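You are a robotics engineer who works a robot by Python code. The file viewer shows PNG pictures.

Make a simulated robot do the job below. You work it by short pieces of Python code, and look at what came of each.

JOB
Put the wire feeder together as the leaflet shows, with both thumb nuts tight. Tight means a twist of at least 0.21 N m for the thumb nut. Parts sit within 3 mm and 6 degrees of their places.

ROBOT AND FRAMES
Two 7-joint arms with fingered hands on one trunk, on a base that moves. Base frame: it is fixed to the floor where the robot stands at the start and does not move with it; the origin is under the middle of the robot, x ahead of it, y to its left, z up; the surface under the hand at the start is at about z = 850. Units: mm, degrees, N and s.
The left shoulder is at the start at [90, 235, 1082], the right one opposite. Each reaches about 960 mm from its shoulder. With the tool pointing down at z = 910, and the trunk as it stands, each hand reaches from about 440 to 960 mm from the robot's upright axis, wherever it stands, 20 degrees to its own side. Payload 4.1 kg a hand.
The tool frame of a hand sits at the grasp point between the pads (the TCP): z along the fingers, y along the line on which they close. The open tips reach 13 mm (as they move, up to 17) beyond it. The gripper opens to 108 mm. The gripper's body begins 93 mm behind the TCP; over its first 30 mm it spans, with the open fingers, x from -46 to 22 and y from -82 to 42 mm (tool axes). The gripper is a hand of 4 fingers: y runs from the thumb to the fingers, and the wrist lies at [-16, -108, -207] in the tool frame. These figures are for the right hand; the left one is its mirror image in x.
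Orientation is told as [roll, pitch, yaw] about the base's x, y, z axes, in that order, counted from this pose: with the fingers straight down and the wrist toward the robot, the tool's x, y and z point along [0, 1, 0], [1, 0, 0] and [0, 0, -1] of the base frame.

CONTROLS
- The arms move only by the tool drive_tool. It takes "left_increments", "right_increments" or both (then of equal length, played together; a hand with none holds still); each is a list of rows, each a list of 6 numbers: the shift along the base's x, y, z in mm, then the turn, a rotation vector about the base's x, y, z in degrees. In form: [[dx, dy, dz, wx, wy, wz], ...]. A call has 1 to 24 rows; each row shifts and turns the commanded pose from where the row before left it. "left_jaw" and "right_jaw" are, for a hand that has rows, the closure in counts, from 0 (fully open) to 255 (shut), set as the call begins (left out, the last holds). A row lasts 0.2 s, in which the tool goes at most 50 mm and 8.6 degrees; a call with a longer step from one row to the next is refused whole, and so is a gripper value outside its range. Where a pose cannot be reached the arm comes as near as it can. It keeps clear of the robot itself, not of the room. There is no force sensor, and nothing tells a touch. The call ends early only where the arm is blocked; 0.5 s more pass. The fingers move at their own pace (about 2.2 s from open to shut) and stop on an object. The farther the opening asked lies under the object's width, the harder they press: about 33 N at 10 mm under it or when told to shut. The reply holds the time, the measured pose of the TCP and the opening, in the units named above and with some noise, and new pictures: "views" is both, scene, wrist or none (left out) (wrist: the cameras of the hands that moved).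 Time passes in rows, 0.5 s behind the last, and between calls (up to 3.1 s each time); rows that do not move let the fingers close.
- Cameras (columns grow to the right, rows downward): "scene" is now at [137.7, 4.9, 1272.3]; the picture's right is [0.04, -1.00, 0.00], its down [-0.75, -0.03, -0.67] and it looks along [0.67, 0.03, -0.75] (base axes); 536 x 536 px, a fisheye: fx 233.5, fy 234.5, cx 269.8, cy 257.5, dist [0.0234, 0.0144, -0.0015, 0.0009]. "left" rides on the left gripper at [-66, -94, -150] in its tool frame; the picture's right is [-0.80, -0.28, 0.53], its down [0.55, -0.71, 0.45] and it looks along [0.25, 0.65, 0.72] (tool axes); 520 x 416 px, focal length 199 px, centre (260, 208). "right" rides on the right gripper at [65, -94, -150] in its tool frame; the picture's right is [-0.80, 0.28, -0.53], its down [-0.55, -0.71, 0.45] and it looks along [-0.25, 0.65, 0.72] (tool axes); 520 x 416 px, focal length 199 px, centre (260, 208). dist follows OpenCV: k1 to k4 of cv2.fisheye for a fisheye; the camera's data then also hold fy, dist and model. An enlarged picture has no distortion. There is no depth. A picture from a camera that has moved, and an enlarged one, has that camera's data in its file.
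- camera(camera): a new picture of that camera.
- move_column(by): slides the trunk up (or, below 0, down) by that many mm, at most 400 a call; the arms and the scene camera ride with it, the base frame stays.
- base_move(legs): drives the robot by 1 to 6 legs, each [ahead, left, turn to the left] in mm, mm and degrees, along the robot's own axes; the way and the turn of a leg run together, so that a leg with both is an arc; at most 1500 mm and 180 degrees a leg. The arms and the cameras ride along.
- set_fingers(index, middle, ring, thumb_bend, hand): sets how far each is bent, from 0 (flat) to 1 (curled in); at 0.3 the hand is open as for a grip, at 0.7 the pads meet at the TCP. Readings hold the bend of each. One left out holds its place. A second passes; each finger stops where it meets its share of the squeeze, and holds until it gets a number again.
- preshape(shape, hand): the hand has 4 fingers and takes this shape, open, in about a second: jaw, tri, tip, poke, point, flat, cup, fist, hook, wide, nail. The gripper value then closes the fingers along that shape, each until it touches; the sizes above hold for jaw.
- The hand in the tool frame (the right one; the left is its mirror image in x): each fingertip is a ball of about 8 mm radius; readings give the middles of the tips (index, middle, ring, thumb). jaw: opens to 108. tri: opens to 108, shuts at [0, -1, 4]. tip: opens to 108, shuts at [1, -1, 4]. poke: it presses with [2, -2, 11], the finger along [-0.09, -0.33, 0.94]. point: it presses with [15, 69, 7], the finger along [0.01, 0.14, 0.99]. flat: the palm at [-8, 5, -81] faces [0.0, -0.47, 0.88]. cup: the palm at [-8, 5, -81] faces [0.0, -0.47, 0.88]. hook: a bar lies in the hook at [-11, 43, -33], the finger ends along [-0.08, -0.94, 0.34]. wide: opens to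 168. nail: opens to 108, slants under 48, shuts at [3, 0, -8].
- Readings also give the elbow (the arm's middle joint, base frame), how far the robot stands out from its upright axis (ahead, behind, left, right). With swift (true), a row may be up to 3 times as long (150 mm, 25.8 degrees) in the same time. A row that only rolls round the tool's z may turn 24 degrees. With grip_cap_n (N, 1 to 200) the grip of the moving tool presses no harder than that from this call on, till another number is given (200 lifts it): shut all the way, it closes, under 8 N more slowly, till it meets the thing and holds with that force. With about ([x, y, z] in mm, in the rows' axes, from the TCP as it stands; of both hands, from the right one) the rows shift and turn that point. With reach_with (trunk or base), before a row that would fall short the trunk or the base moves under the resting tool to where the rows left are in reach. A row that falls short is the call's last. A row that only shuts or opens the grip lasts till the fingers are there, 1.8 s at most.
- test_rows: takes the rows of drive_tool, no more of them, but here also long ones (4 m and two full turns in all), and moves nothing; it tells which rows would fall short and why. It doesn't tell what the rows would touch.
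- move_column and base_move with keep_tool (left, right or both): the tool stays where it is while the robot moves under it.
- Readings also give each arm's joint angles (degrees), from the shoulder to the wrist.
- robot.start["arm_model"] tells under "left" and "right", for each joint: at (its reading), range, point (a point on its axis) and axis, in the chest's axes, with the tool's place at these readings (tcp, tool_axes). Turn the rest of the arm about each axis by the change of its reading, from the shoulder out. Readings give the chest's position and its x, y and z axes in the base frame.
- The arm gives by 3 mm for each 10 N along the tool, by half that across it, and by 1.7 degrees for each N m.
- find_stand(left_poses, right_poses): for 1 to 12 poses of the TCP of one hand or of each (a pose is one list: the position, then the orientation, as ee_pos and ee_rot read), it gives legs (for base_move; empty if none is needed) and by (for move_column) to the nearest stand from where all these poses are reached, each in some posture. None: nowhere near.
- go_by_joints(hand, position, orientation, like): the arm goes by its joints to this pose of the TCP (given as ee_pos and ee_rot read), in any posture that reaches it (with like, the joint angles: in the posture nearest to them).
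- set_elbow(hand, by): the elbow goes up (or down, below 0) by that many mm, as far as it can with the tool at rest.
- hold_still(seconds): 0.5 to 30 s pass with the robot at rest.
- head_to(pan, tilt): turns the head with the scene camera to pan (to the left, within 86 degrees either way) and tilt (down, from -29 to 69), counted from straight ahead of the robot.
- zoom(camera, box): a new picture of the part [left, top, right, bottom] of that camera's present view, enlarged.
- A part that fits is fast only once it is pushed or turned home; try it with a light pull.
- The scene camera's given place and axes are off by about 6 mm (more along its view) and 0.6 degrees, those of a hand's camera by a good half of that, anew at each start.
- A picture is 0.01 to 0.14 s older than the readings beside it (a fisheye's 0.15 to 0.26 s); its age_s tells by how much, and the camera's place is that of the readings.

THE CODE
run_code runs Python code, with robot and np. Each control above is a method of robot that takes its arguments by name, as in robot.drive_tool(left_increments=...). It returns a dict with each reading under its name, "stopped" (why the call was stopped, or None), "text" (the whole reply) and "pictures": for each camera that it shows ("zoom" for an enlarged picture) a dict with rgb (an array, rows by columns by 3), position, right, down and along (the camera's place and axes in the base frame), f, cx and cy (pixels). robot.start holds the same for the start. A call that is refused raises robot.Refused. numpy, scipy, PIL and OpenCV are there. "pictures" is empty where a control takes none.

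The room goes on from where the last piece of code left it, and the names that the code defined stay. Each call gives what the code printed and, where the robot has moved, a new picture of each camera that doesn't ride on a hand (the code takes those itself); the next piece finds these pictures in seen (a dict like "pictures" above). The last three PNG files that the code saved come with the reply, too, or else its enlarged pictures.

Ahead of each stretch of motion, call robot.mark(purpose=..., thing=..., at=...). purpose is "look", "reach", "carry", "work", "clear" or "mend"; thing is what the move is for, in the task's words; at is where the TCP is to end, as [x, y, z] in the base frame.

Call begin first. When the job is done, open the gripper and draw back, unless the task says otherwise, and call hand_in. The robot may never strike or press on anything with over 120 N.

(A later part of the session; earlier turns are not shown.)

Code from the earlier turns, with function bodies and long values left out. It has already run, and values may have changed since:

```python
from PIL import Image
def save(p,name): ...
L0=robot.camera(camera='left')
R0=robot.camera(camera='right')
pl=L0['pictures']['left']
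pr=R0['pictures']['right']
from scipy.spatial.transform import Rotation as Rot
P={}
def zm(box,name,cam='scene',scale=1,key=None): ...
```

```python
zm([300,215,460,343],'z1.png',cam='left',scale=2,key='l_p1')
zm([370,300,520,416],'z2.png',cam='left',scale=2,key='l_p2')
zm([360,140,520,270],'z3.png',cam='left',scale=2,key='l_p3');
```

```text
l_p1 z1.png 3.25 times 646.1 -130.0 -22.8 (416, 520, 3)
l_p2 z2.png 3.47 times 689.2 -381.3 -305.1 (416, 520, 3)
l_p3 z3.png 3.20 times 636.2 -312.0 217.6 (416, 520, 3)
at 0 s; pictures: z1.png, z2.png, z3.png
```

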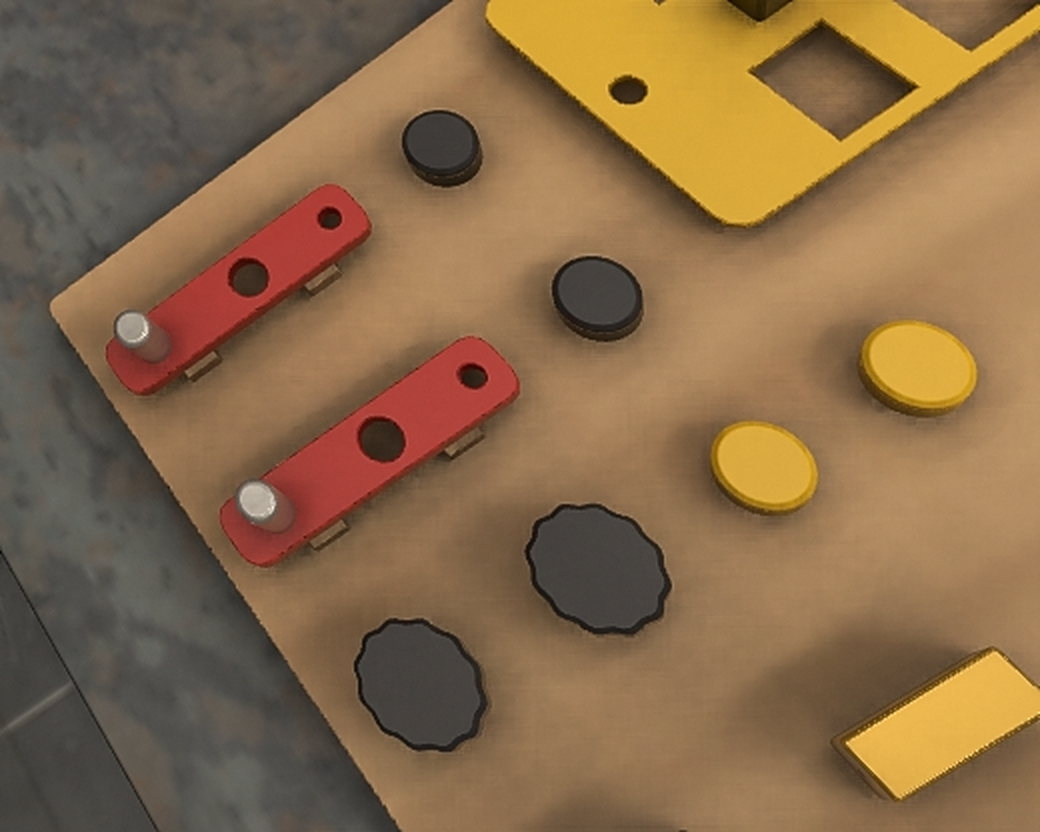

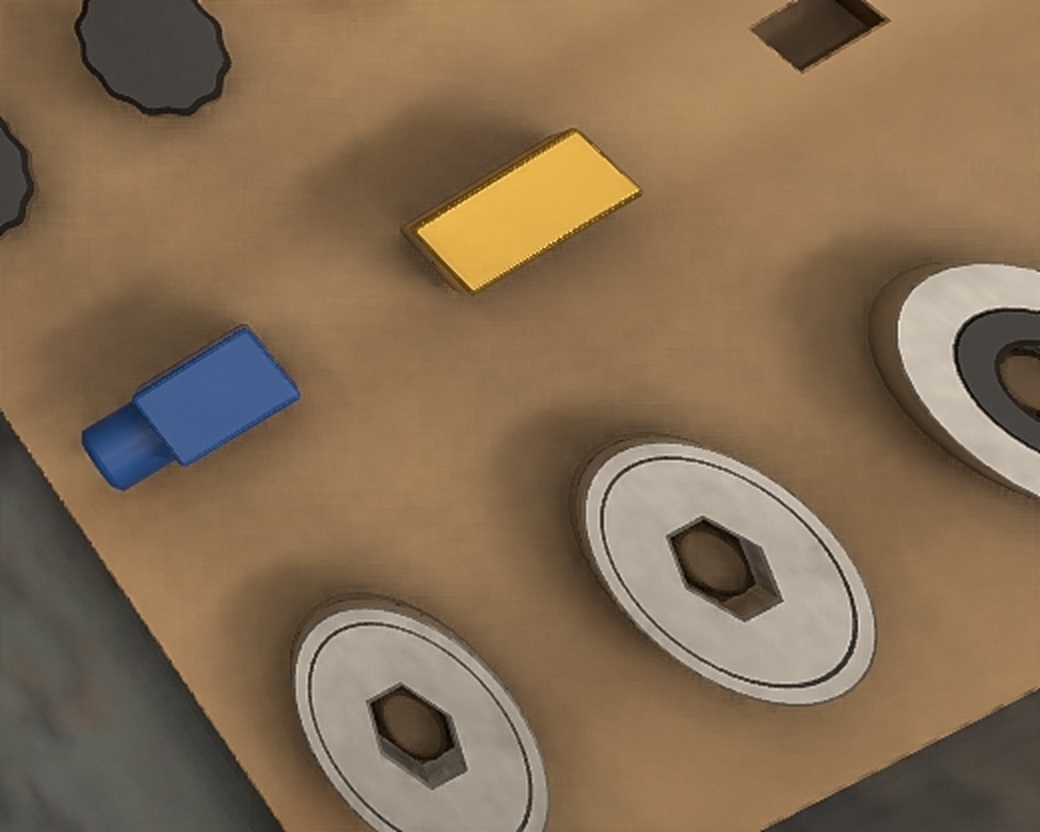

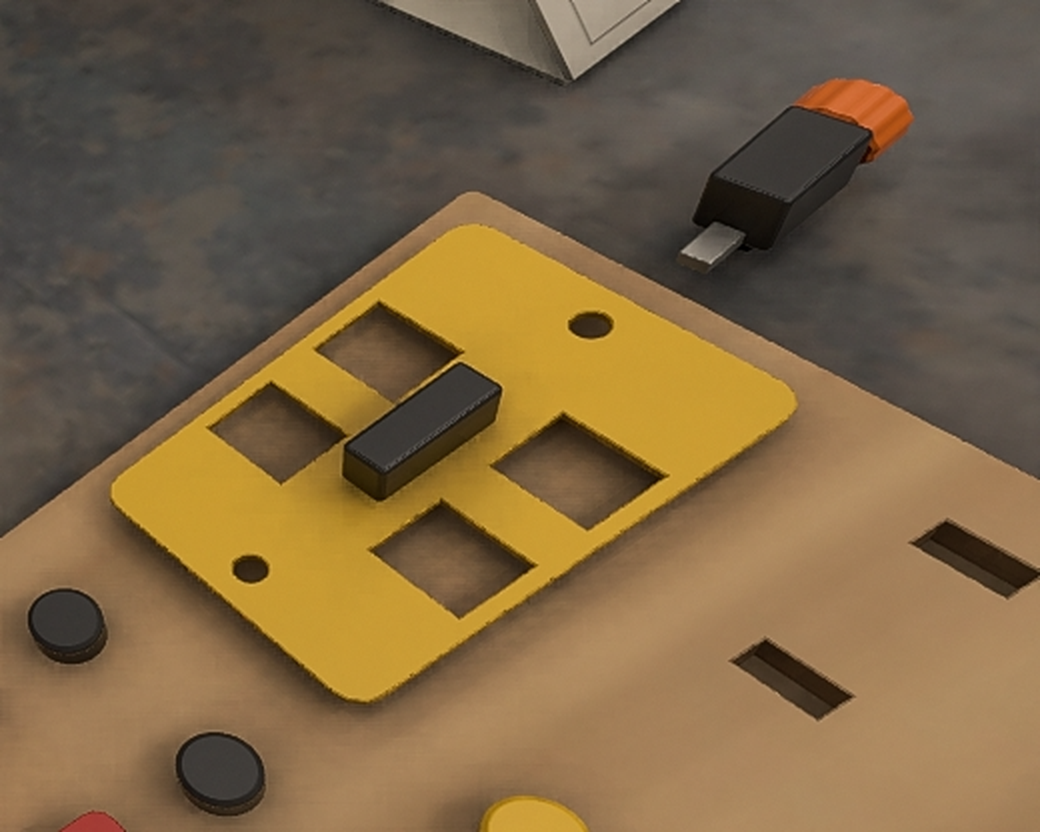

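```python
zm([0,160,170,296],'z1.png',cam='right',scale=2,key='r_p1')
zm([0,255,150,375],'z2.png',cam='right',scale=2,key='r_p2')
zm([120,205,250,300],'z3.png',cam='right',scale=2,key='r_p3');
```

```text
r_p1 z1.png 3.06 times 608.1 795.3 146.8 (416, 520, 3)
r_p2 z2.png 3.47 times 689.2 901.3 -162.9 (416, 520, 3)
r_p3 z3.png 4.00 times 795.2 560.0 30.0 (416, 520, 3)
at 0 s; pictures: z1.png, z2.png, z3.png
```

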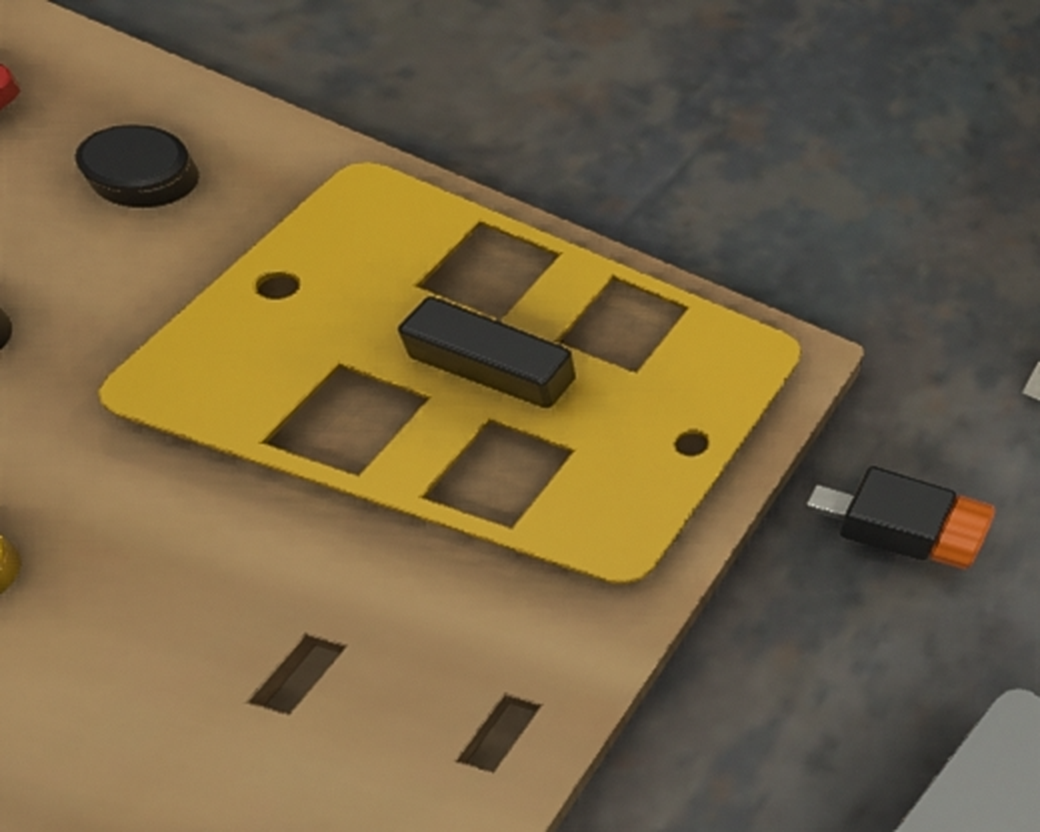

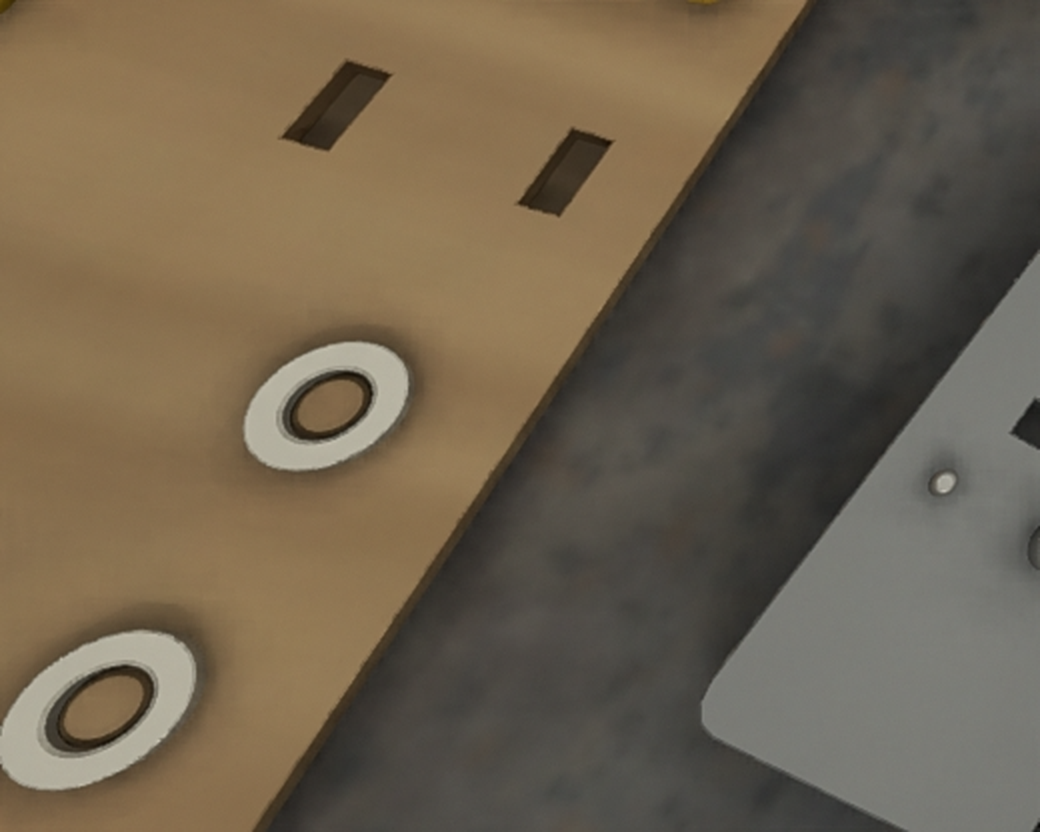

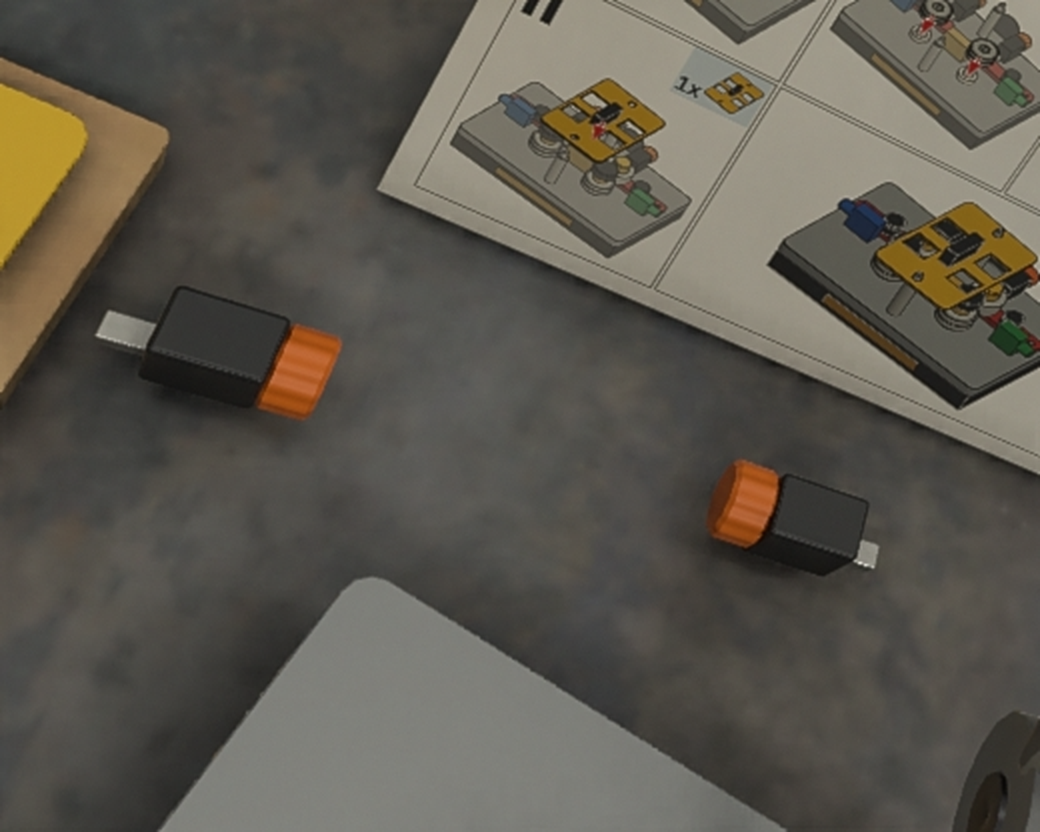

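```python
from scipy.optimize import least_squares
np.set_printoptions(precision=2,suppress=True,linewidth=160)
OBS={}
def add(n,**kw):
    for k,v in kw.items(): OBS.setdefault(n,[]).append((k,np.array(v,float)/2))
def addq(n,**kw):
    for k,vs in kw.items():
        for i,v in enumerate(vs):
            if v is not None: add(n+str(i),**{k:v})
addq('sG',s_b1=[(313,495),(426,503),(425,541),(311,531)],r_b=[(323,262),(373,290),(354,316),(304,288)])
addq('sC',s_b1=[(887,541),(1003,550),(1009,589),(892,580)],r_b=[(567,399),(608,424),(595,452),(549,426)])
addq('sB',s_b2=[(599,602),(712,609),(721,647)],r_b=[(787,523),(823,545),(813,574)])
addq('sTL',s_b1=[(677,762),(737,766),(743,859),(681,854)],r_b=[(367,531),(390,543),(346,618),(321,605)])
addq('sTR',s_b2=[(363,805),(420,809),(439,898),(381,894)],r_b=[(590,648),(613,660),(580,734),(557,723)])
add('pinL',s_b1=(272,555),r_b=(251,328)); add('pivL',s_b1=(476,537),r_b=(344,378)); add('hexL',s_b1=(724,306),r_b=(538,302))
add('postF',s_b2=(167,72),r_b=(733,244)); add('hexR',s_b2=(390,376),r_b=(742,423)); add('postN',s_b2=(254,532),r_b=(530,673))
add('pivR',s_b2=(626,631),r_b=(754,603)); add('pinR',s_b2=(801,680),r_b=(819,637))
addq('bA',s_p2=[(609,643),(656,640),(653,705),(605,709)],r_p1=[(306,634),(347,645),(289,714),(248,703)],l_p3=[(729,661),(766,638),(855,696),(818,719)])
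addq('bB',s_p2=[(842,627),(888,624),(890,688),(844,692)],r_p1=[(505,694),(541,704),(493,772),(456,762)],l_p3=[(909,543),(947,519),None,(1010,597)])
addq('bG',s_p2=[(267,886),None,(364,918),(261,925)],l_p2=[(750,29),None,(890,20),(802,72)])
addq('gh',s_p2=[(340,368),(842,338)],r_p1=[(277,285),(691,442)],l_p3=[(250,568),(591,324)])
addq('gwa',s_p2=[(447,404),(554,398),(551,478),(441,485)],r_p1=[(340,364),(430,397),(358,475),(261,443)],l_p3=[(369,550),(441,500),(537,565),(459,618)])
addq('gwb',s_p2=[(625,394),(731,387),(731,466),(622,473)],r_p1=[(490,420),(575,451),(514,527),(422,497)],l_p3=[(491,466),(563,413),(669,476),(589,529)])
addq('gwc',s_p2=[(466,251),(567,244),(633,240),(733,235)],r_p1=[(481,222),(560,255),(613,276),(688,307)],l_p3=[(206,428),(272,381),(314,348),(379,301)])
addq('armF',s_p1=[(482,120),(654,181),(766,175)],l_p1=[(131,327),(248,277),(329,217)])
addq('armN',s_p1=[(416,258),(602,319),(722,312)],l_p1=[(256,499),(381,439),(473,376)])
addq('capK',s_p1=[(918,175),(884,310)],l_p1=[(441,143),(597,294)])
addq('capY',s_p1=[(843,450),(1019,437)],l_p1=[(764,466),(918,365)])
addq('nut',s_p1=[(405,446),(629,432)],l_p1=[(420,684),(597,568)])
addq('drv',s_p1=[(275,841),(586,815)],l_p2=[(418,735),(725,568)])
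addq('ring',s_p3=[(822,243),(826,468)],r_p2=[(327,405),(97,709)])
addq('blue',s_p1=[(324,591),(455,583),(441,625),(307,634)],l_p2=[(133,402),(245,325),(300,394),(184,465)])
addq('brass',s_p1=[(630,569),(802,558),(795,598),(620,610)],l_p2=[(414,229),(577,130),(641,190),(473,293)])
CAL={'scene':np.zeros(6),'left':np.zeros(6),'right':np.zeros(6)}
def camRT(p,cal=None):
    c=(cal or CAL)[p['cam']]
    Rm=np.array([p['right'],p['down'],p['along']]).T
    u,s,vt=np.linalg.svd(Rm); Rm=u@vt
    return Rm@Rot.from_rotvec(np.radians(c[3:])).as_matrix(), p['position']+Rm@c[:3]
def proj(p,X,cal=None):
    Rm,t=camRT(p,cal); q=(np.atleast_2d(X)-t)@Rm
    return np.squeeze(np.c_[p['f']*q[:,0]/q[:,2]+p['cx'],p['f']*q[:,1]/q[:,2]+p['cy']])
def ray(p,uv,cal=None):
    Rm,t=camRT(p,cal); d=Rm@np.array([(uv[0]-p['cx'])/p['f'],(uv[1]-p['cy'])/p['f'],1]); return t,d/np.linalg.norm(d)
def onz(p,uv,z,s=2):
    t,d=ray(p,np.array(uv,float)/s); return t+d*(z-t[2])/d[2]
def tri(obs,cal=None):
    A=np.zeros((3,3));b=np.zeros(3)
    for k,uv in obs:
        t,d=ray(P[k],uv,cal); M=np.eye(3)-np.outer(d,d); A+=M;b+=M@t
    return np.linalg.solve(A,b)
names=list(OBS)
X0=np.array([tri(OBS[n]) for n in names])
planes=[[n for n in names if n[0]=='s'],[n for n in names if n[:2] in('bA','bB','bG')],[n for n in names if n[0]=='g']]
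def res(v):
    cal={'scene':v[:6],'left':v[6:12],'right':v[12:18]}; X=dict(zip(names,v[18:].reshape(-1,3)))
    r=[v[:6]/[3.5,3.5,5,.4,.4,.4],v[6:12]/[2,2,2.5,.22,.22,.22],v[12:18]/[2,2,2.5,.22,.22,.22]]
    RT={k:camRT(P[k],cal) for k in P}
    for n in names:
        for k,uv in OBS[n]:
            Rm,t=RT[k]; q=(X[n]-t)@Rm; p=P[k]
            r.append((np.array([p['f']*q[0]/q[2]+p['cx'],p['f']*q[1]/q[2]+p['cy']])-uv)/0.7)
    for pl_ in planes:
        z=np.array([X[n][2] for n in pl_]); r.append((z-z.mean())/0.15)
    return np.concatenate(r)
s=least_squares(res,np.r_[np.zeros(18),X0.ravel()],loss='soft_l1')
print(s.cost,len(s.fun),s.x[:18].reshape(3,6), np.abs(s.fun[18:]).max())
CAL={'scene':s.x[:6],'left':s.x[6:12],'right':s.x[12:18]}
X=dict(zip(names,s.x[18:].reshape(-1,3)))
for n,x0 in zip(names,X0): print(n,X[n],x0-X[n])
C=np.linalg.inv(s.jac.T@s.jac); print(np.sqrt(np.diag(C))[:24])
```

```text
39.8361966995824 408 [[-1.51  3.83 -2.95 -0.02  0.34  0.27]
 [ 1.38 -1.01  2.4  -0.12  0.03 -0.1 ]
 [ 0.07 -0.97 -2.61  0.11 -0.05 -0.01]] 3.4474700192252583
sG0 [532.95 -47.19 892.5 ] [-0.37  0.77  5.93]
sG1 [531.62 -66.35 892.51] [-0.5   1.14  6.32]
sG2 [522.62 -65.52 892.47] [0.1  1.12 5.62]
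sG3 [524.23 -46.45 892.49] [-0.02  0.73  5.61]
sC0 [ 525.38 -143.6   892.5 ] [-0.2   2.17  6.78]
sC1 [ 523.77 -162.59  892.52] [-0.5   3.27  7.26]
sC2 [ 514.75 -161.94  892.49] [-0.01  2.97  6.74]
sC3 [ 516.24 -142.81  892.47] [0.1  2.54 6.36]
sB0 [ 517.45 -239.9   892.49] [0.28 3.82 7.27]
sB1 [ 516.26 -259.37  892.5 ] [-0.42  5.72  7.91]
sB2 [ 507.   -258.17  892.47] [0.09 5.17 7.45]
sTL0 [ 474.07 -102.09  892.47] [0.94 1.34 5.77]
sTL1 [ 473.46 -111.29  892.49] [0.84 1.92 6.02]
sTL2 [ 454.21 -109.63  892.49] [1.15 1.89 5.96]
sTL3 [ 454.96 -100.34  892.47] [1.2  1.44 5.74]
sTR0 [ 467.27 -186.22  892.51] [0.8  3.29 6.97]
sTR1 [ 466.62 -195.52  892.52] [0.71 3.66 7.25]
sTR2 [ 447.52 -193.9   892.49] [1.28 3.42 6.68]
sTR3 [ 448.09 -184.72  892.48] [1.34 2.97 6.51]
pinL [508.84 -38.5  901.69] [0.24 0.61 5.38]
pivL [506.04 -70.54 909.72] [0.27 1.17 5.57]
hexL [ 543.4  -111.84  927.75] [-0.53  2.1   5.92]
postF [ 577.82 -156.98  960.89] [-1.44  3.32  6.03]
hexR [ 536.22 -196.19  927.93] [-0.57  3.97  6.66]
postN [ 461.41 -147.89  960.53] [1.02 2.77 5.29]
pivR [ 493.13 -231.11  909.67] [0.19 4.93 7.06]
pinR [ 491.28 -263.49  900.8 ] [0.25 5.55 7.48]
bA0 [541.57 139.91 864.17] [ 0.01 -0.21  1.78]
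bA1 [542.84 129.83 864.19] [ 0.   -0.11  2.09]
bA2 [522.96 127.19 864.23] [ 0.02 -0.16  2.35]
bA3 [521.68 136.97 864.19] [ 0.05 -0.22  1.99]
bB0 [548.34  89.87 864.17] [-0.22 -0.02  2.42]
bB1 [549.56  79.98 864.2 ] [-0.24  0.13  2.78]
bB2 [529.75  77.35 864.23] [-0.   -0.84  4.9 ]
bB3 [528.29  86.78 864.24] [-0.16  0.05  2.91]
bG0 [469.74 196.08 864.25] [-0.55  0.95  4.55]
bG2 [462.46 174.8  864.23] [-0.51  1.05  4.5 ]
bG3 [459.86 194.7  864.23] [-0.46  0.93  4.4 ]
gh0 [617.07 214.29 876.7 ] [-0.09 -0.31  1.44]
gh1 [632.7   98.39 876.7 ] [-0.85  0.1   2.9 ]
gwa0 [605.39 186.18 876.65] [-0.11 -0.23  1.35]
gwa1 [608.46 162.27 876.66] [-0.21 -0.2   1.68]
gwa2 [580.68 158.12 876.67] [-0.1  -0.22  1.83]
gwa3 [577.44 182.16 876.64] [ 0.08 -0.24  1.22]
gwb0 [610.43 146.02 876.65] [-0.3  -0.18  1.81]
gwb1 [613.97 122.13 876.63] [-0.42 -0.11  1.96]
gwb2 [586.15 118.03 876.66] [-0.3   0.01  2.2 ]
gwb3 [582.9  142.14 876.67] [-0.24 -0.19  2.07]
gwc0 [663.51 194.17 876.64] [-0.13 -0.17  1.02]
gwc1 [666.45 169.97 876.71] [-0.71 -0.23  2.22]
gwc2 [668.94 154.02 876.71] [-0.77 -0.19  2.34]
gwc3 [672.05 130.09 876.68] [-0.83 -0.01  2.35]
armF0 [615.32 378.95 905.68] [-1.11  0.63  3.21]
armF1 [620.16 340.79 881.3 ] [-1.29  0.7   3.63]
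armF2 [624.5  308.88 881.24] [-1.37  0.73  3.82]
armN0 [555.22 370.52 905.74] [-0.81  0.54  3.13]
armN1 [560.15 332.61 881.03] [-0.92  0.63  3.51]
armN2 [564.26 300.62 881.09] [-1.02  0.68  3.7 ]
capK0 [629.8  266.54 878.  ] [-1.66  0.94  4.14]
capK1 [570.07 258.55 877.82] [-1.2   0.86  4.01]
capY0 [515.85 253.06 877.27] [-0.81  0.79  3.9 ]
capY1 [522.08 208.3  877.45] [-0.99  0.99  4.2 ]
nut0 [502.02 357.64 888.68] [-0.67  0.64  3.26]
nut1 [509.34 302.8  888.49] [-0.69  0.65  3.52]
drv0 [388.1  337.7  880.43] [0.12 0.41 3.15]
drv1 [397.24 271.73 880.73] [0.08 0.54 3.49]
ring0 [479.54  85.48 872.7 ] [ 0.82 -0.99  4.26]
ring1 [423.71  77.95 873.09] [ 1.54 -1.05  4.18]
blue0 [449.79 350.9  892.91] [-0.21  0.51  3.13]
blue1 [454.71 321.65 891.8 ] [-0.3   0.46  3.31]
blue2 [441.45 319.58 891.76] [-0.18  0.51  3.27]
blue3 [437.17 348.69 892.49] [-0.17  0.45  3.12]
brass0 [459.39 280.72 893.3 ] [-0.37  0.55  3.51]
brass1 [464.85 241.75 892.44] [-0.44  0.69  3.73]
brass2 [452.51 239.71 891.93] [-0.33  0.68  3.71]
brass3 [446.75 278.72 892.84] [-0.26  0.56  3.49]
[2.1  3.51 2.81 0.12 0.15 0.13 2.3  1.96 2.89 0.18 0.19 0.16 1.78 1.86 2.81 0.18 0.17 0.15 2.73 2.38 5.54 2.73 2.51 5.54]
at 0 s; pictures: none, as the robot has not moved
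```

```python
AM=robot.start['arm_model']
R0m=np.array([[0,1,0],[1,0,0],[0,0,-1.]]).T
def rpy2R(r): return Rot.from_euler('xyz',r,degrees=True).as_matrix()@R0m
def R2rpy(Rm): return Rot.from_matrix(Rm@R0m.T).as_euler('xyz',degrees=True)
def rod(a,th):
    K=np.array([[0,-a[2],a[1]],[a[2],0,-a[0]],[-a[1],a[0],0]]); return np.eye(3)+np.sin(th)*K+(1-np.cos(th))*K@K
def fk(h,q,full=False):
    m=AM[h]; Rm=np.eye(3); t=np.zeros(3); pts=[];axs=[]
    for i in range(7):
        a=np.array(m['axis'][i]); a=a/np.linalg.norm(a); p=np.array(m['point'][i])
        pts.append(Rm@p+t); axs.append(Rm@a)
        Ri=rod(a,np.radians(q[i]-m['at'][i])); t=Rm@(p-Ri@p)+t; Rm=Rm@Ri
    o=(Rm@np.array(m['tcp'])+t, Rm@np.array(m['tool_axes']).T)
    return o+(np.array(pts),np.array(axs)) if full else o
CH=np.array(robot.start['chest position'])
def ik(h,pos,Rm,q0,ch=CH,it=150,center=0.3):
    rg=np.array(AM[h]['range']); q=np.array(q0,float); mid=rg.mean(1); hw=(rg[:,1]-rg[:,0])/2
    for k in range(it):
        p,Rc,pts,axs=fk(h,q,True)
        e=np.r_[(np.array(pos)-ch-p)/300,Rot.from_matrix(Rm@Rc.T).as_rotvec()]
        J=np.vstack([np.cross(axs,p-pts).T/300,axs.T])
        Jp=J.T@np.linalg.inv(J@J.T+1e-4*np.eye(6))
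        g=-((q-mid)/hw)**7
        dq=Jp@e+(center if k<it-15 else 0)*(np.eye(7)-Jp@J)@g
        dq=dq/max(1,np.abs(dq).max()/0.2)
        q=np.clip(q+np.degrees(dq),rg[:,0],rg[:,1])
    return q,np.linalg.norm(e)*300,np.min(np.minimum(q-rg[:,0],rg[:,1]-q)),pts[3]+ch
for h in ('left','right'):
    print(h,fk(h,AM[h]['at'])[0]+CH)
for h,pos in (('left',(446,335,885)),('left',(365,175,885)),('left',(528,-56,912)),('left',(512,-249,912)),('right',(528,-56,912)),('right',(512,-249,912)),('right',(365,175,885))):
  for dz in (0,150):
    print(h,pos,dz)
    for sg in (1,-1):
        q=AM[h]['at']; out=[]
        for yaw in range(0,sg*211,sg*30):
            q,e,mg,el=ik(h,pos,rpy2R([0,0,yaw]),q,CH+[0,0,dz],it=70); out.append(f'{yaw}:{mg:.0f}'+('' if e<1 else f'(e{e:.0f})'))
        print('   ',' '.join(out))
```

```text
left [ 554.6  374.5 1181.5]
right [ 577.7  -81.5 1204.8]
left (446, 335, 885) 0
    0:0(e89) 30:0(e116) 60:0(e93) 90:0(e13) 120:0(e84) 150:0(e141) 180:0(e225) 210:0(e340)
    0:0(e89) -30:0(e7) -60:11 -90:14 -120:7 -150:4 -180:0(e2) -210:0(e11)
left (446, 335, 885) 150
    0:0 30:0(e13) 60:0(e12) 90:0(e22) 120:0(e154) 150:0(e182) 180:0(e214) 210:0(e294)
    0:0 -30:5 -60:10 -90:20 -120:28 -150:30 -180:26 -210:22
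left (365, 175, 885) 0
    0:0(e304) 30:0(e267) 60:0(e123) 90:0(e13) 120:0 150:0(e108) 180:0(e240) 210:0(e377)
    0:0(e304) -30:0(e292) -60:0(e169) -90:0(e67) -120:1 -150:8 -180:10 -210:8
left (365, 175, 885) 150
    0:0(e57) 30:3 60:2 90:0(e55) 120:0(e162) 150:0(e270) 180:0(e339) 210:0(e67)
    0:0(e57) -30:0(e104) -60:0(e85) -90:0(e22) -120:5 -150:10 -180:13 -210:11
left (528, -56, 912) 0
    0:16 30:23 60:14 90:7 120:0(e7) 150:0(e141) 180:0(e273) 210:0(e407)
    0:16 -30:14 -60:18 -90:27 -120:41 -150:26 -180:16 -210:9
left (528, -56, 912) 150
    0:22 30:20 60:0 90:1 120:0(e13) 150:0(e140) 180:0(e269) 210:0(e402)
    0:22 -30:20 -60:23 -90:30 -120:43 -150:33 -180:23 -210:17
left (512, -249, 912) 0
    0:31 30:22 60:12 90:2 120:0(e132) 150:0(e266) 180:0(e353) 210:0(e827)
    0:31 -30:38 -60:39 -90:41 -120:33 -150:24 -180:3 -210:0(e80)
left (512, -249, 912) 150
    0:23 30:15 60:5 90:0(e61) 120:0(e113) 150:0(e201) 180:0(e302) 210:0(e549)
    0:23 -30:31 -60:36 -90:36 -120:29 -150:19 -180:0(e17) -210:0(e75)
right (528, -56, 912) 0
    0:25 30:26 60:1 90:0(e207) 120:0(e364) 150:0(e517) 180:0(e838) 210:16
    0:25 -30:32 -60:27 -90:22 -120:17 -150:16 -180:21 -210:33
right (528, -56, 912) 150
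    0:27 30:27 60:18 90:6 120:3 150:1 180:0(e55) 210:0(e125)
    0:27 -30:35 -60:30 -90:25 -120:22 -150:22 -180:27 -210:38
right (512, -249, 912) 0
    0:16 30:17 60:0(e144) 90:0(e297) 120:0(e435) 150:0(e685) 180:0(e928) 210:15
    0:16 -30:17 -60:25 -90:20 -120:17 -150:15 -180:17 -210:25
right (512, -249, 912) 150
    0:16 30:24 60:0(e191) 90:0(e372) 120:0(e513) 150:0(e647) 180:0(e790) 210:22
    0:16 -30:18 -60:27 -90:25 -120:23 -150:22 -180:25 -210:33
right (365, 175, 885) 0
    0:31 30:29 60:29 90:6 120:0(e203) 150:0(e372) 180:0(e529) 210:0(e824)
    0:31 -30:25 -60:20 -90:19 -120:20 -150:26 -180:34 -210:42
right (365, 175, 885) 150
    0:18 30:26 60:30 90:34 120:20 150:14 180:6 210:0(e22)
    0:18 -30:13 -60:10 -90:10 -120:13 -150:19 -180:27 -210:35
at 0 s; pictures: none, as the robot has not moved
```

```python
zm([45,60,135,160],'z1.png',scale=2,key='s_hl')
zm([195,290,237,325],'z2.png',scale=2,key='s_gr')
zm([250,190,345,235],'z3.png',scale=2,key='s_t');
```

```text
s_hl z1.png 1.39 times 324.6 695.9 695.9 (536, 536, 3)
s_gr z2.png 8.56 times 1999.5 749.7 -177.4 (536, 536, 3)
s_t z3.png 5.35 times 1249.7 108.6 519.2 (536, 536, 3)
at 0 s; pictures: z1.png, z2.png, z3.png
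```

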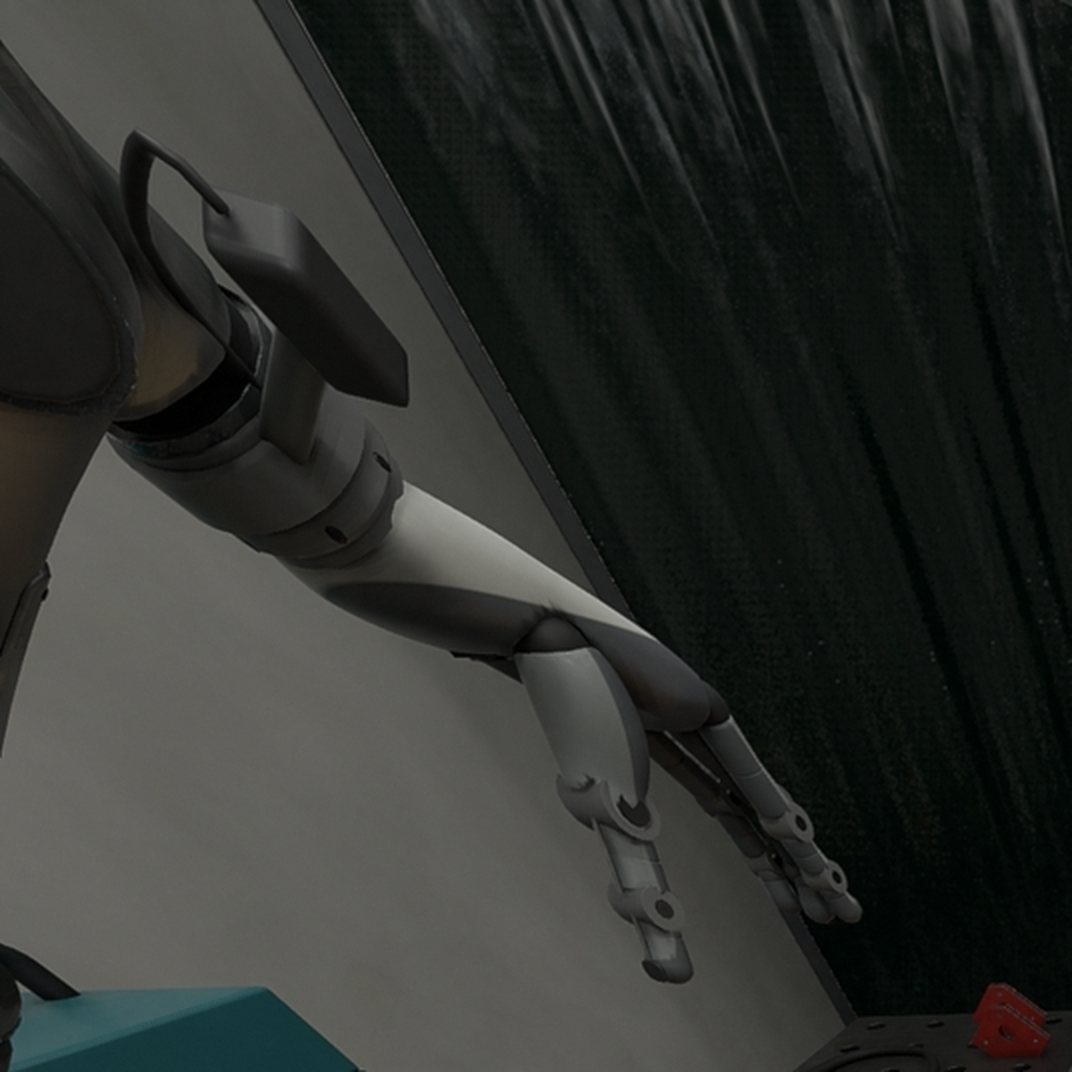

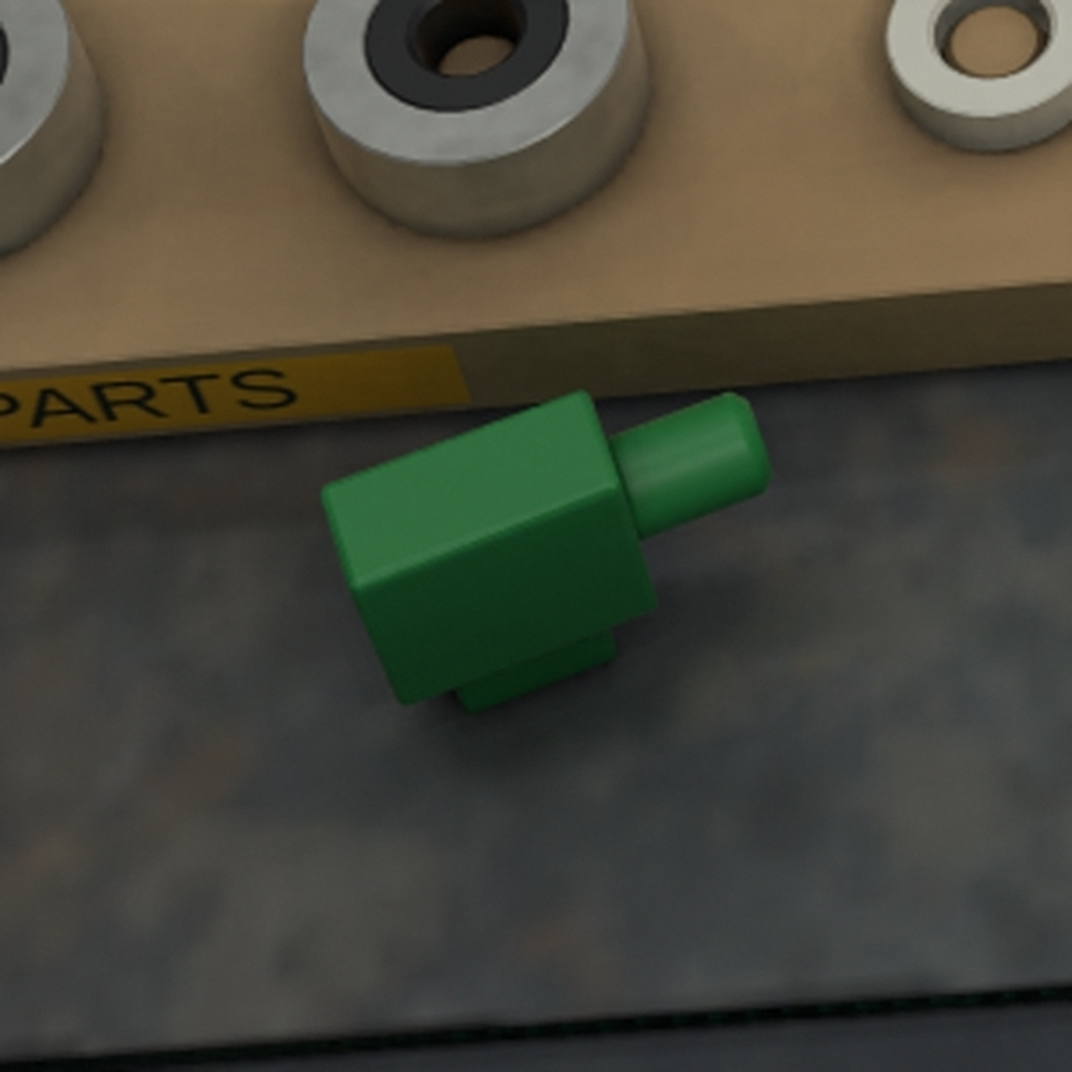

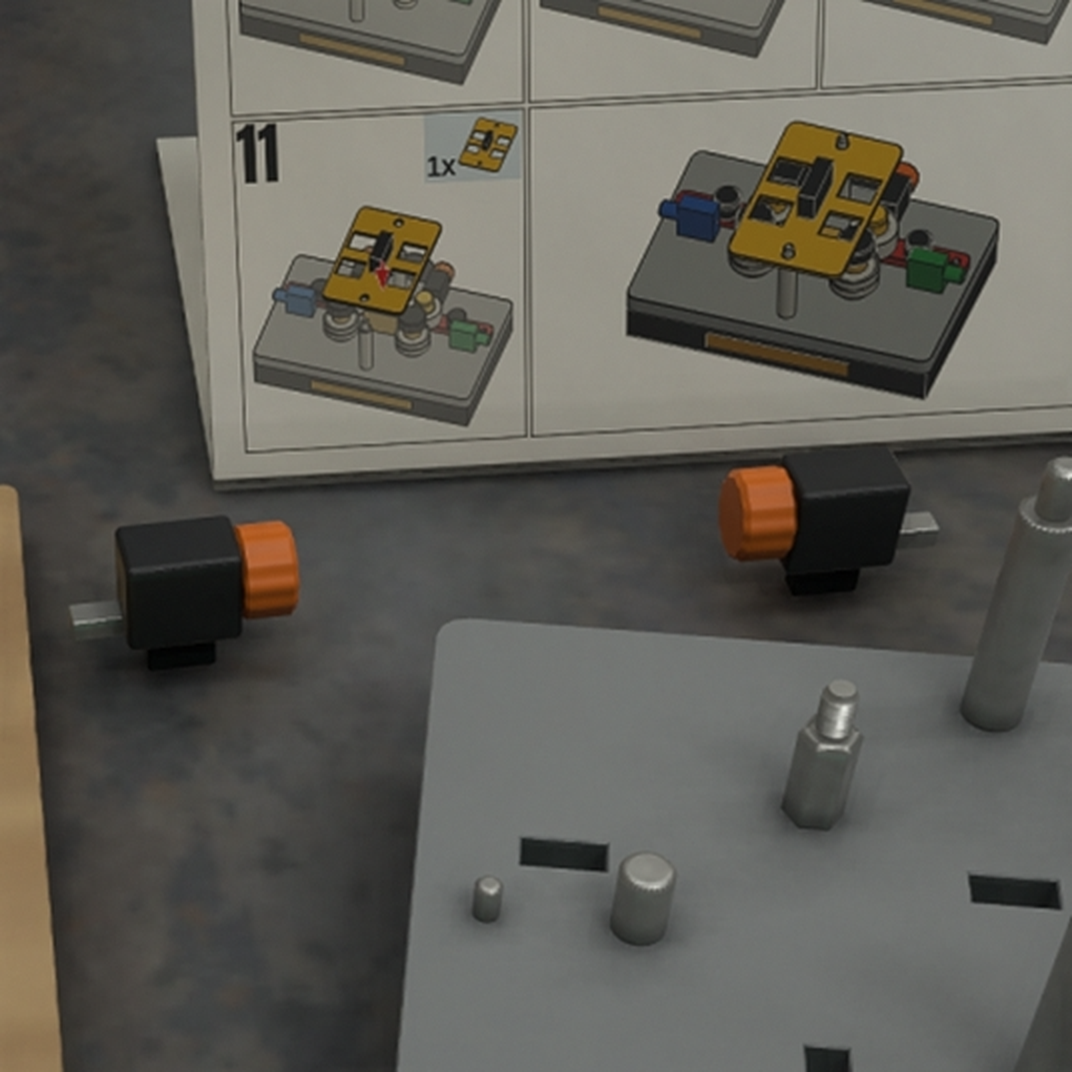

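```python
pl['cam']='left'; pr['cam']='right'; P['l0']=pl; P['r0']=pr
def T(**kw):
    obs=[(k,np.array(v,float)/2) for k,v in kw.items()]; x=tri(obs)
    return x,[np.round(2*(proj(P[k],x)-uv),1).tolist() for k,uv in obs]
print('leaf BL',T(s_t=(216,489),r_p3=(378,190),l_p3=(568,83)))
print('leaf TL',T(l0=(763,32),r0=(454,224)))
print('T1',[T(s_t=a,r_p3=b,l_p3=c) for a,b,c in [((117,525),(178,286),(711,174)),((231,516),(291,320),(793,106)),((239,558),(260,384),(872,130)),((122,567),(146,349),(787,203))]])
print('T2',[T(s_t=a,r_p3=b) for a,b in [((783,453),(785,474)),((891,447),(869,500)),((908,484),(854,559)),((797,492),(769,533))]])
for zt in (886,888,890,892):
    g=[onz(P['s_gr'],uv,zt) for uv in [(321,488),(586,389),(617,486),(355,588)]]
    print(zt,np.array(g)[:,:2].ravel(),np.linalg.norm(g[1]-g[0]),np.linalg.norm(g[2]-g[1]))
    for zb in (zt-28,): print('   ',onz(P['s_gr'],(405,705),zb),onz(P['s_gr'],(659,606),zb),onz(P['s_gr'],(471,714),852),onz(P['s_gr'],(617,660),852))
print('board corner',onz(P['s_p3'],(1026,620),864.2),onz(P['s_p3'],(1028,676),852), onz(P['s_p1'],(98,1015),864.2))
print('table edge',onz(P['s_gr'],(500,1025),852))
print('press rolls',onz(P['s_p3'],(105,501),880.5),onz(P['s_p3'],(478,472),880.5))
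print('plate corners',[onz(P['r_b'],uv,892.5) for uv in [(412,33),(50,516),(938,364)]])
```

```text
leaf BL (array([719.46,  26.24, 847.91]), [[0.1, -0.4], [-0.2, 0.8], [-0.7, -0.1]])
leaf TL (array([ 866.45,   46.5 , 1114.85]), [[-0.7, -1.2], [-0.5, 1.1]])
T1 [(array([651.31,  49.17, 884.86]), [[-0.4, 1.6], [-0.2, -1.3], [1.3, -1.1]]), (array([657.93,  20.67, 883.54]), [[-1.5, 1.6], [-0.1, 0.4], [0.4, -2.1]]), (array([639.25,  17.45, 884.79]), [[1.0, 1.1], [-0.5, -2.5], [2.0, 0.1]]), (array([632.9 ,  45.94, 885.75]), [[2.9, 2.0], [-3.2, -2.8], [1.2, -1.3]])]
T2 [(array([ 688.87, -123.61,  885.38]), [[0.1, -0.0], [-0.1, -0.0]]), (array([ 696.22, -153.  ,  882.85]), [[-1.3, 0.1], [0.9, 0.5]]), (array([ 676.01, -154.6 ,  885.75]), [[1.5, -0.2], [-1.0, -0.6]]), (array([ 669.66, -125.67,  887.1 ]), [[3.9, -0.3], [-2.8, -1.6]])]
886 [349.52 141.28 362.88 114.8  350.93 109.16 337.7  134.87] 29.659066850673074 13.20672423484325
    [338.34 135.33 858.  ] [351.56 109.03 858.  ] [340.49 129.48 852.  ] [347.76 114.13 852.  ]
888 [348.4  140.58 361.68 114.24 349.8  108.63 336.63 134.2 ] 29.505372679562917 13.138286595028937
    [337.35 134.71 860.  ] [350.5  108.53 860.  ] [340.49 129.48 852.  ] [347.76 114.13 852.  ]
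890 [347.27 139.88 360.49 113.67 348.67 108.09 335.57 133.54] 29.35167850845276 13.069848955214585
    [336.36 134.08 862.  ] [349.45 108.03 862.  ] [340.49 129.48 852.  ] [347.76 114.13 852.  ]
892 [346.15 139.18 359.3  113.11 347.54 107.56 334.51 132.87] 29.197984337342604 13.001411315400324
    [335.36 133.46 864.  ] [348.39 107.53 864.  ] [340.49 129.48 852.  ] [347.76 114.13 852.  ]
board corner [397.46  39.03 864.2 ] [393.23  38.8  852.  ] [352.8  367.54 864.2 ]
table edge [304.65 118.9  852.  ]
press rolls [406.15 205.98 880.5 ] [415.06 139.92 880.5 ]
plate corners [array([608.75, -31.07, 892.5 ]), array([453.2 , -19.97, 892.5 ]), array([ 587.59, -287.72,  892.5 ])]
at 0 s; pictures: none, as the robot has not moved
```

```python
import time
POS={'gr_pick':((349,124,880),-153),'gr_pl':((528,-56,912),-4.6),'br_pick':((456,260,885),8),'bl_pick':((446,335,885),-172),'bl_pl':((512,-249,912),-4.6),
'ring':((424,78,872),-90),'arm1':((560,340,880),8),'arm2':((620,350,880),-172),'T1':((645,33,878),12),'T2':((682,-139,878),10),'T2pl':((458,-190,912),85.4),'T2alt':((682,-139,878),-170),'Tpl':((458,-190,912),-94.6),
'drv':((388,338,875),-90),'prs':((415,140,875),-90),'nutA':((536,-196,935),-150),'nutB':((536,-196,935),0),'guard':((625,156,890),8),'gr_up':((349,124,980),-153),'br_up':((456,260,980),8)}
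def ikpath(h,pos,yaw,ch):
    q=AM[h]['at']; y0=-40 if h=='left' else -20
    q,e,mg,el=ik(h,(560,50,950),rpy2R([0,0,y0]),q,ch,it=30)
    n=int(abs(yaw-y0)//45)+1
    for i in range(1,n+1):
        pp=np.array((560,50,950))+(np.array(pos)-(560,50,950))*i/n
        q,e,mg,el=ik(h,pp,rpy2R([0,0,y0+(yaw-y0)*i/n]),q,ch,it=25 if i<n else 50)
    return q,e,mg,el
t0=time.time()
for h,sts in (('left',[(0,0,150),(-100,0,0),(-100,0,100),(-100,60,100),(-160,0,60),(-60,100,120)]),('right',[(0,0,0),(0,0,100),(-80,0,60)])):
    for st in sts:
        o=[]
        for k,(pos,yaw) in POS.items():
            q,e,mg,el=ikpath(h,pos,yaw,CH+st); o.append(f'{k}:{mg:.0f}' if e<1 else f'{k}:X')
        print(h,st,' '.join(o))
print(time.time()-t0)
```

```text
left (0, 0, 150) gr_pick:9 gr_pl:22 br_pick:X bl_pick:26 bl_pl:24 ring:8 arm1:16 arm2:14 T1:25 T2:29 T2pl:X T2alt:X Tpl:34 drv:12 prs:5 nutA:27 nutB:25 guard:26 gr_up:6 br_up:X
left (-100, 0, 0) gr_pick:25 gr_pl:32 br_pick:4 bl_pick:13 bl_pl:30 ring:20 arm1:26 arm2:X T1:33 T2:29 T2pl:12 T2alt:X Tpl:43 drv:25 prs:18 nutA:X nutB:33 guard:36 gr_up:22 br_up:5
left (-100, 0, 100) gr_pick:26 gr_pl:30 br_pick:9 bl_pick:18 bl_pl:25 ring:22 arm1:30 arm2:X T1:32 T2:23 T2pl:8 T2alt:X Tpl:41 drv:26 prs:20 nutA:X nutB:29 guard:36 gr_up:25 br_up:4
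left (-100, 60, 100) gr_pick:29 gr_pl:30 br_pick:9 bl_pick:20 bl_pl:16 ring:24 arm1:28 arm2:X T1:32 T2:X T2pl:X T2alt:X Tpl:33 drv:21 prs:20 nutA:X nutB:23 guard:34 gr_up:28 br_up:4
left (-160, 0, 60) gr_pick:28 gr_pl:33 br_pick:17 bl_pick:12 bl_pl:24 ring:33 arm1:41 arm2:X T1:36 T2:X T2pl:0 T2alt:X Tpl:38 drv:36 prs:31 nutA:X nutB:30 guard:38 gr_up:23 br_up:15
left (-60, 100, 120) gr_pick:24 gr_pl:29 br_pick:4 bl_pick:25 bl_pl:9 ring:20 arm1:22 arm2:8 T1:30 T2:X T2pl:X T2alt:X Tpl:29 drv:11 prs:15 nutA:X nutB:17 guard:32 gr_up:22 br_up:X
right (0, 0, 0) gr_pick:32 gr_pl:26 br_pick:27 bl_pick:X bl_pl:15 ring:25 arm1:15 arm2:X T1:54 T2:48 T2pl:X T2alt:X Tpl:22 drv:X prs:22 nutA:13 nutB:21 guard:43 gr_up:25 br_up:32
right (0, 0, 100) gr_pick:30 gr_pl:26 br_pick:21 bl_pick:X bl_pl:15 ring:26 arm1:10 arm2:X T1:45 T2:47 T2pl:X T2alt:1 Tpl:25 drv:X prs:18 nutA:19 nutB:19 guard:38 gr_up:31 br_up:27
right (-80, 0, 60) gr_pick:25 gr_pl:40 br_pick:25 bl_pick:X bl_pl:30 ring:22 arm1:5 arm2:X T1:52 T2:36 T2pl:X T2alt:X Tpl:22 drv:X prs:19 nutA:11 nutB:35 guard:37 gr_up:21 br_up:30
26.28858256340027
at 0 s; pictures: none, as the robot has not moved
```

```python
POS={'gr_pick':((349,124,880),-153),'br_pick':((456,260,885),8),'br_up':((456,260,950),8),'bl_pick':((446,335,885),-172),
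'ring':((424,78,872),-90),'armN':((560,340,880),-172),'armNup':((560,340,950),-172),'T2':((682,-139,878),10),'T2up':((682,-139,990),10),'T2pl':((458,-190,912),85.4),'T2plup':((458,-190,990),85.4),
'prs':((415,140,875),-90),'nutA':((536,-196,935),-120),'nutB':((536,-196,935),45)}
for st in [(-70,0,40),(-70,0,100),(-90,-20,50),(-90,0,60),(-80,-40,80),(-100,-40,40)]:
    o=[]
    for k,(pos,yaw) in POS.items():
        q,e,mg,el=ikpath('left',pos,yaw,CH+st); o.append(f'{k}:{mg:.0f}' if e<1 else f'{k}:X')
    print(st,' '.join(o))
r=robot.find_stand(left_poses=[list(p)+[0,0,y] for p,y in list(POS.values())[:12]]); print(r['text'])
```

```text
(-70, 0, 40) gr_pick:19 br_pick:0 br_up:X bl_pick:17 ring:14 armN:9 armNup:5 T2:31 T2up:33 T2pl:8 T2plup:12 prs:12 nutA:33 nutB:23
(-70, 0, 100) gr_pick:20 br_pick:4 br_up:0 bl_pick:20 ring:17 armN:12 armNup:8 T2:27 T2up:32 T2pl:5 T2plup:9 prs:14 nutA:31 nutB:21
(-90, -20, 50) gr_pick:22 br_pick:5 br_up:3 bl_pick:16 ring:18 armN:7 armNup:2 T2:31 T2up:33 T2pl:9 T2plup:13 prs:17 nutA:34 nutB:25
(-90, 0, 60) gr_pick:23 br_pick:5 br_up:2 bl_pick:17 ring:19 armN:8 armNup:4 T2:27 T2up:32 T2pl:9 T2plup:13 prs:17 nutA:30 nutB:21
(-80, -40, 80) gr_pick:21 br_pick:5 br_up:2 bl_pick:17 ring:17 armN:8 armNup:5 T2:33 T2up:32 T2pl:6 T2plup:10 prs:16 nutA:36 nutB:27
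(-100, -40, 40) gr_pick:24 br_pick:6 br_up:5 bl_pick:14 ring:20 armN:4 armNup:X T2:33 T2up:33 T2pl:10 T2plup:14 prs:19 nutA:33 nutB:27
legs: [[75.0, -150.0, 0.0]]
by: 0.0
at 0 s; pictures: scene
```

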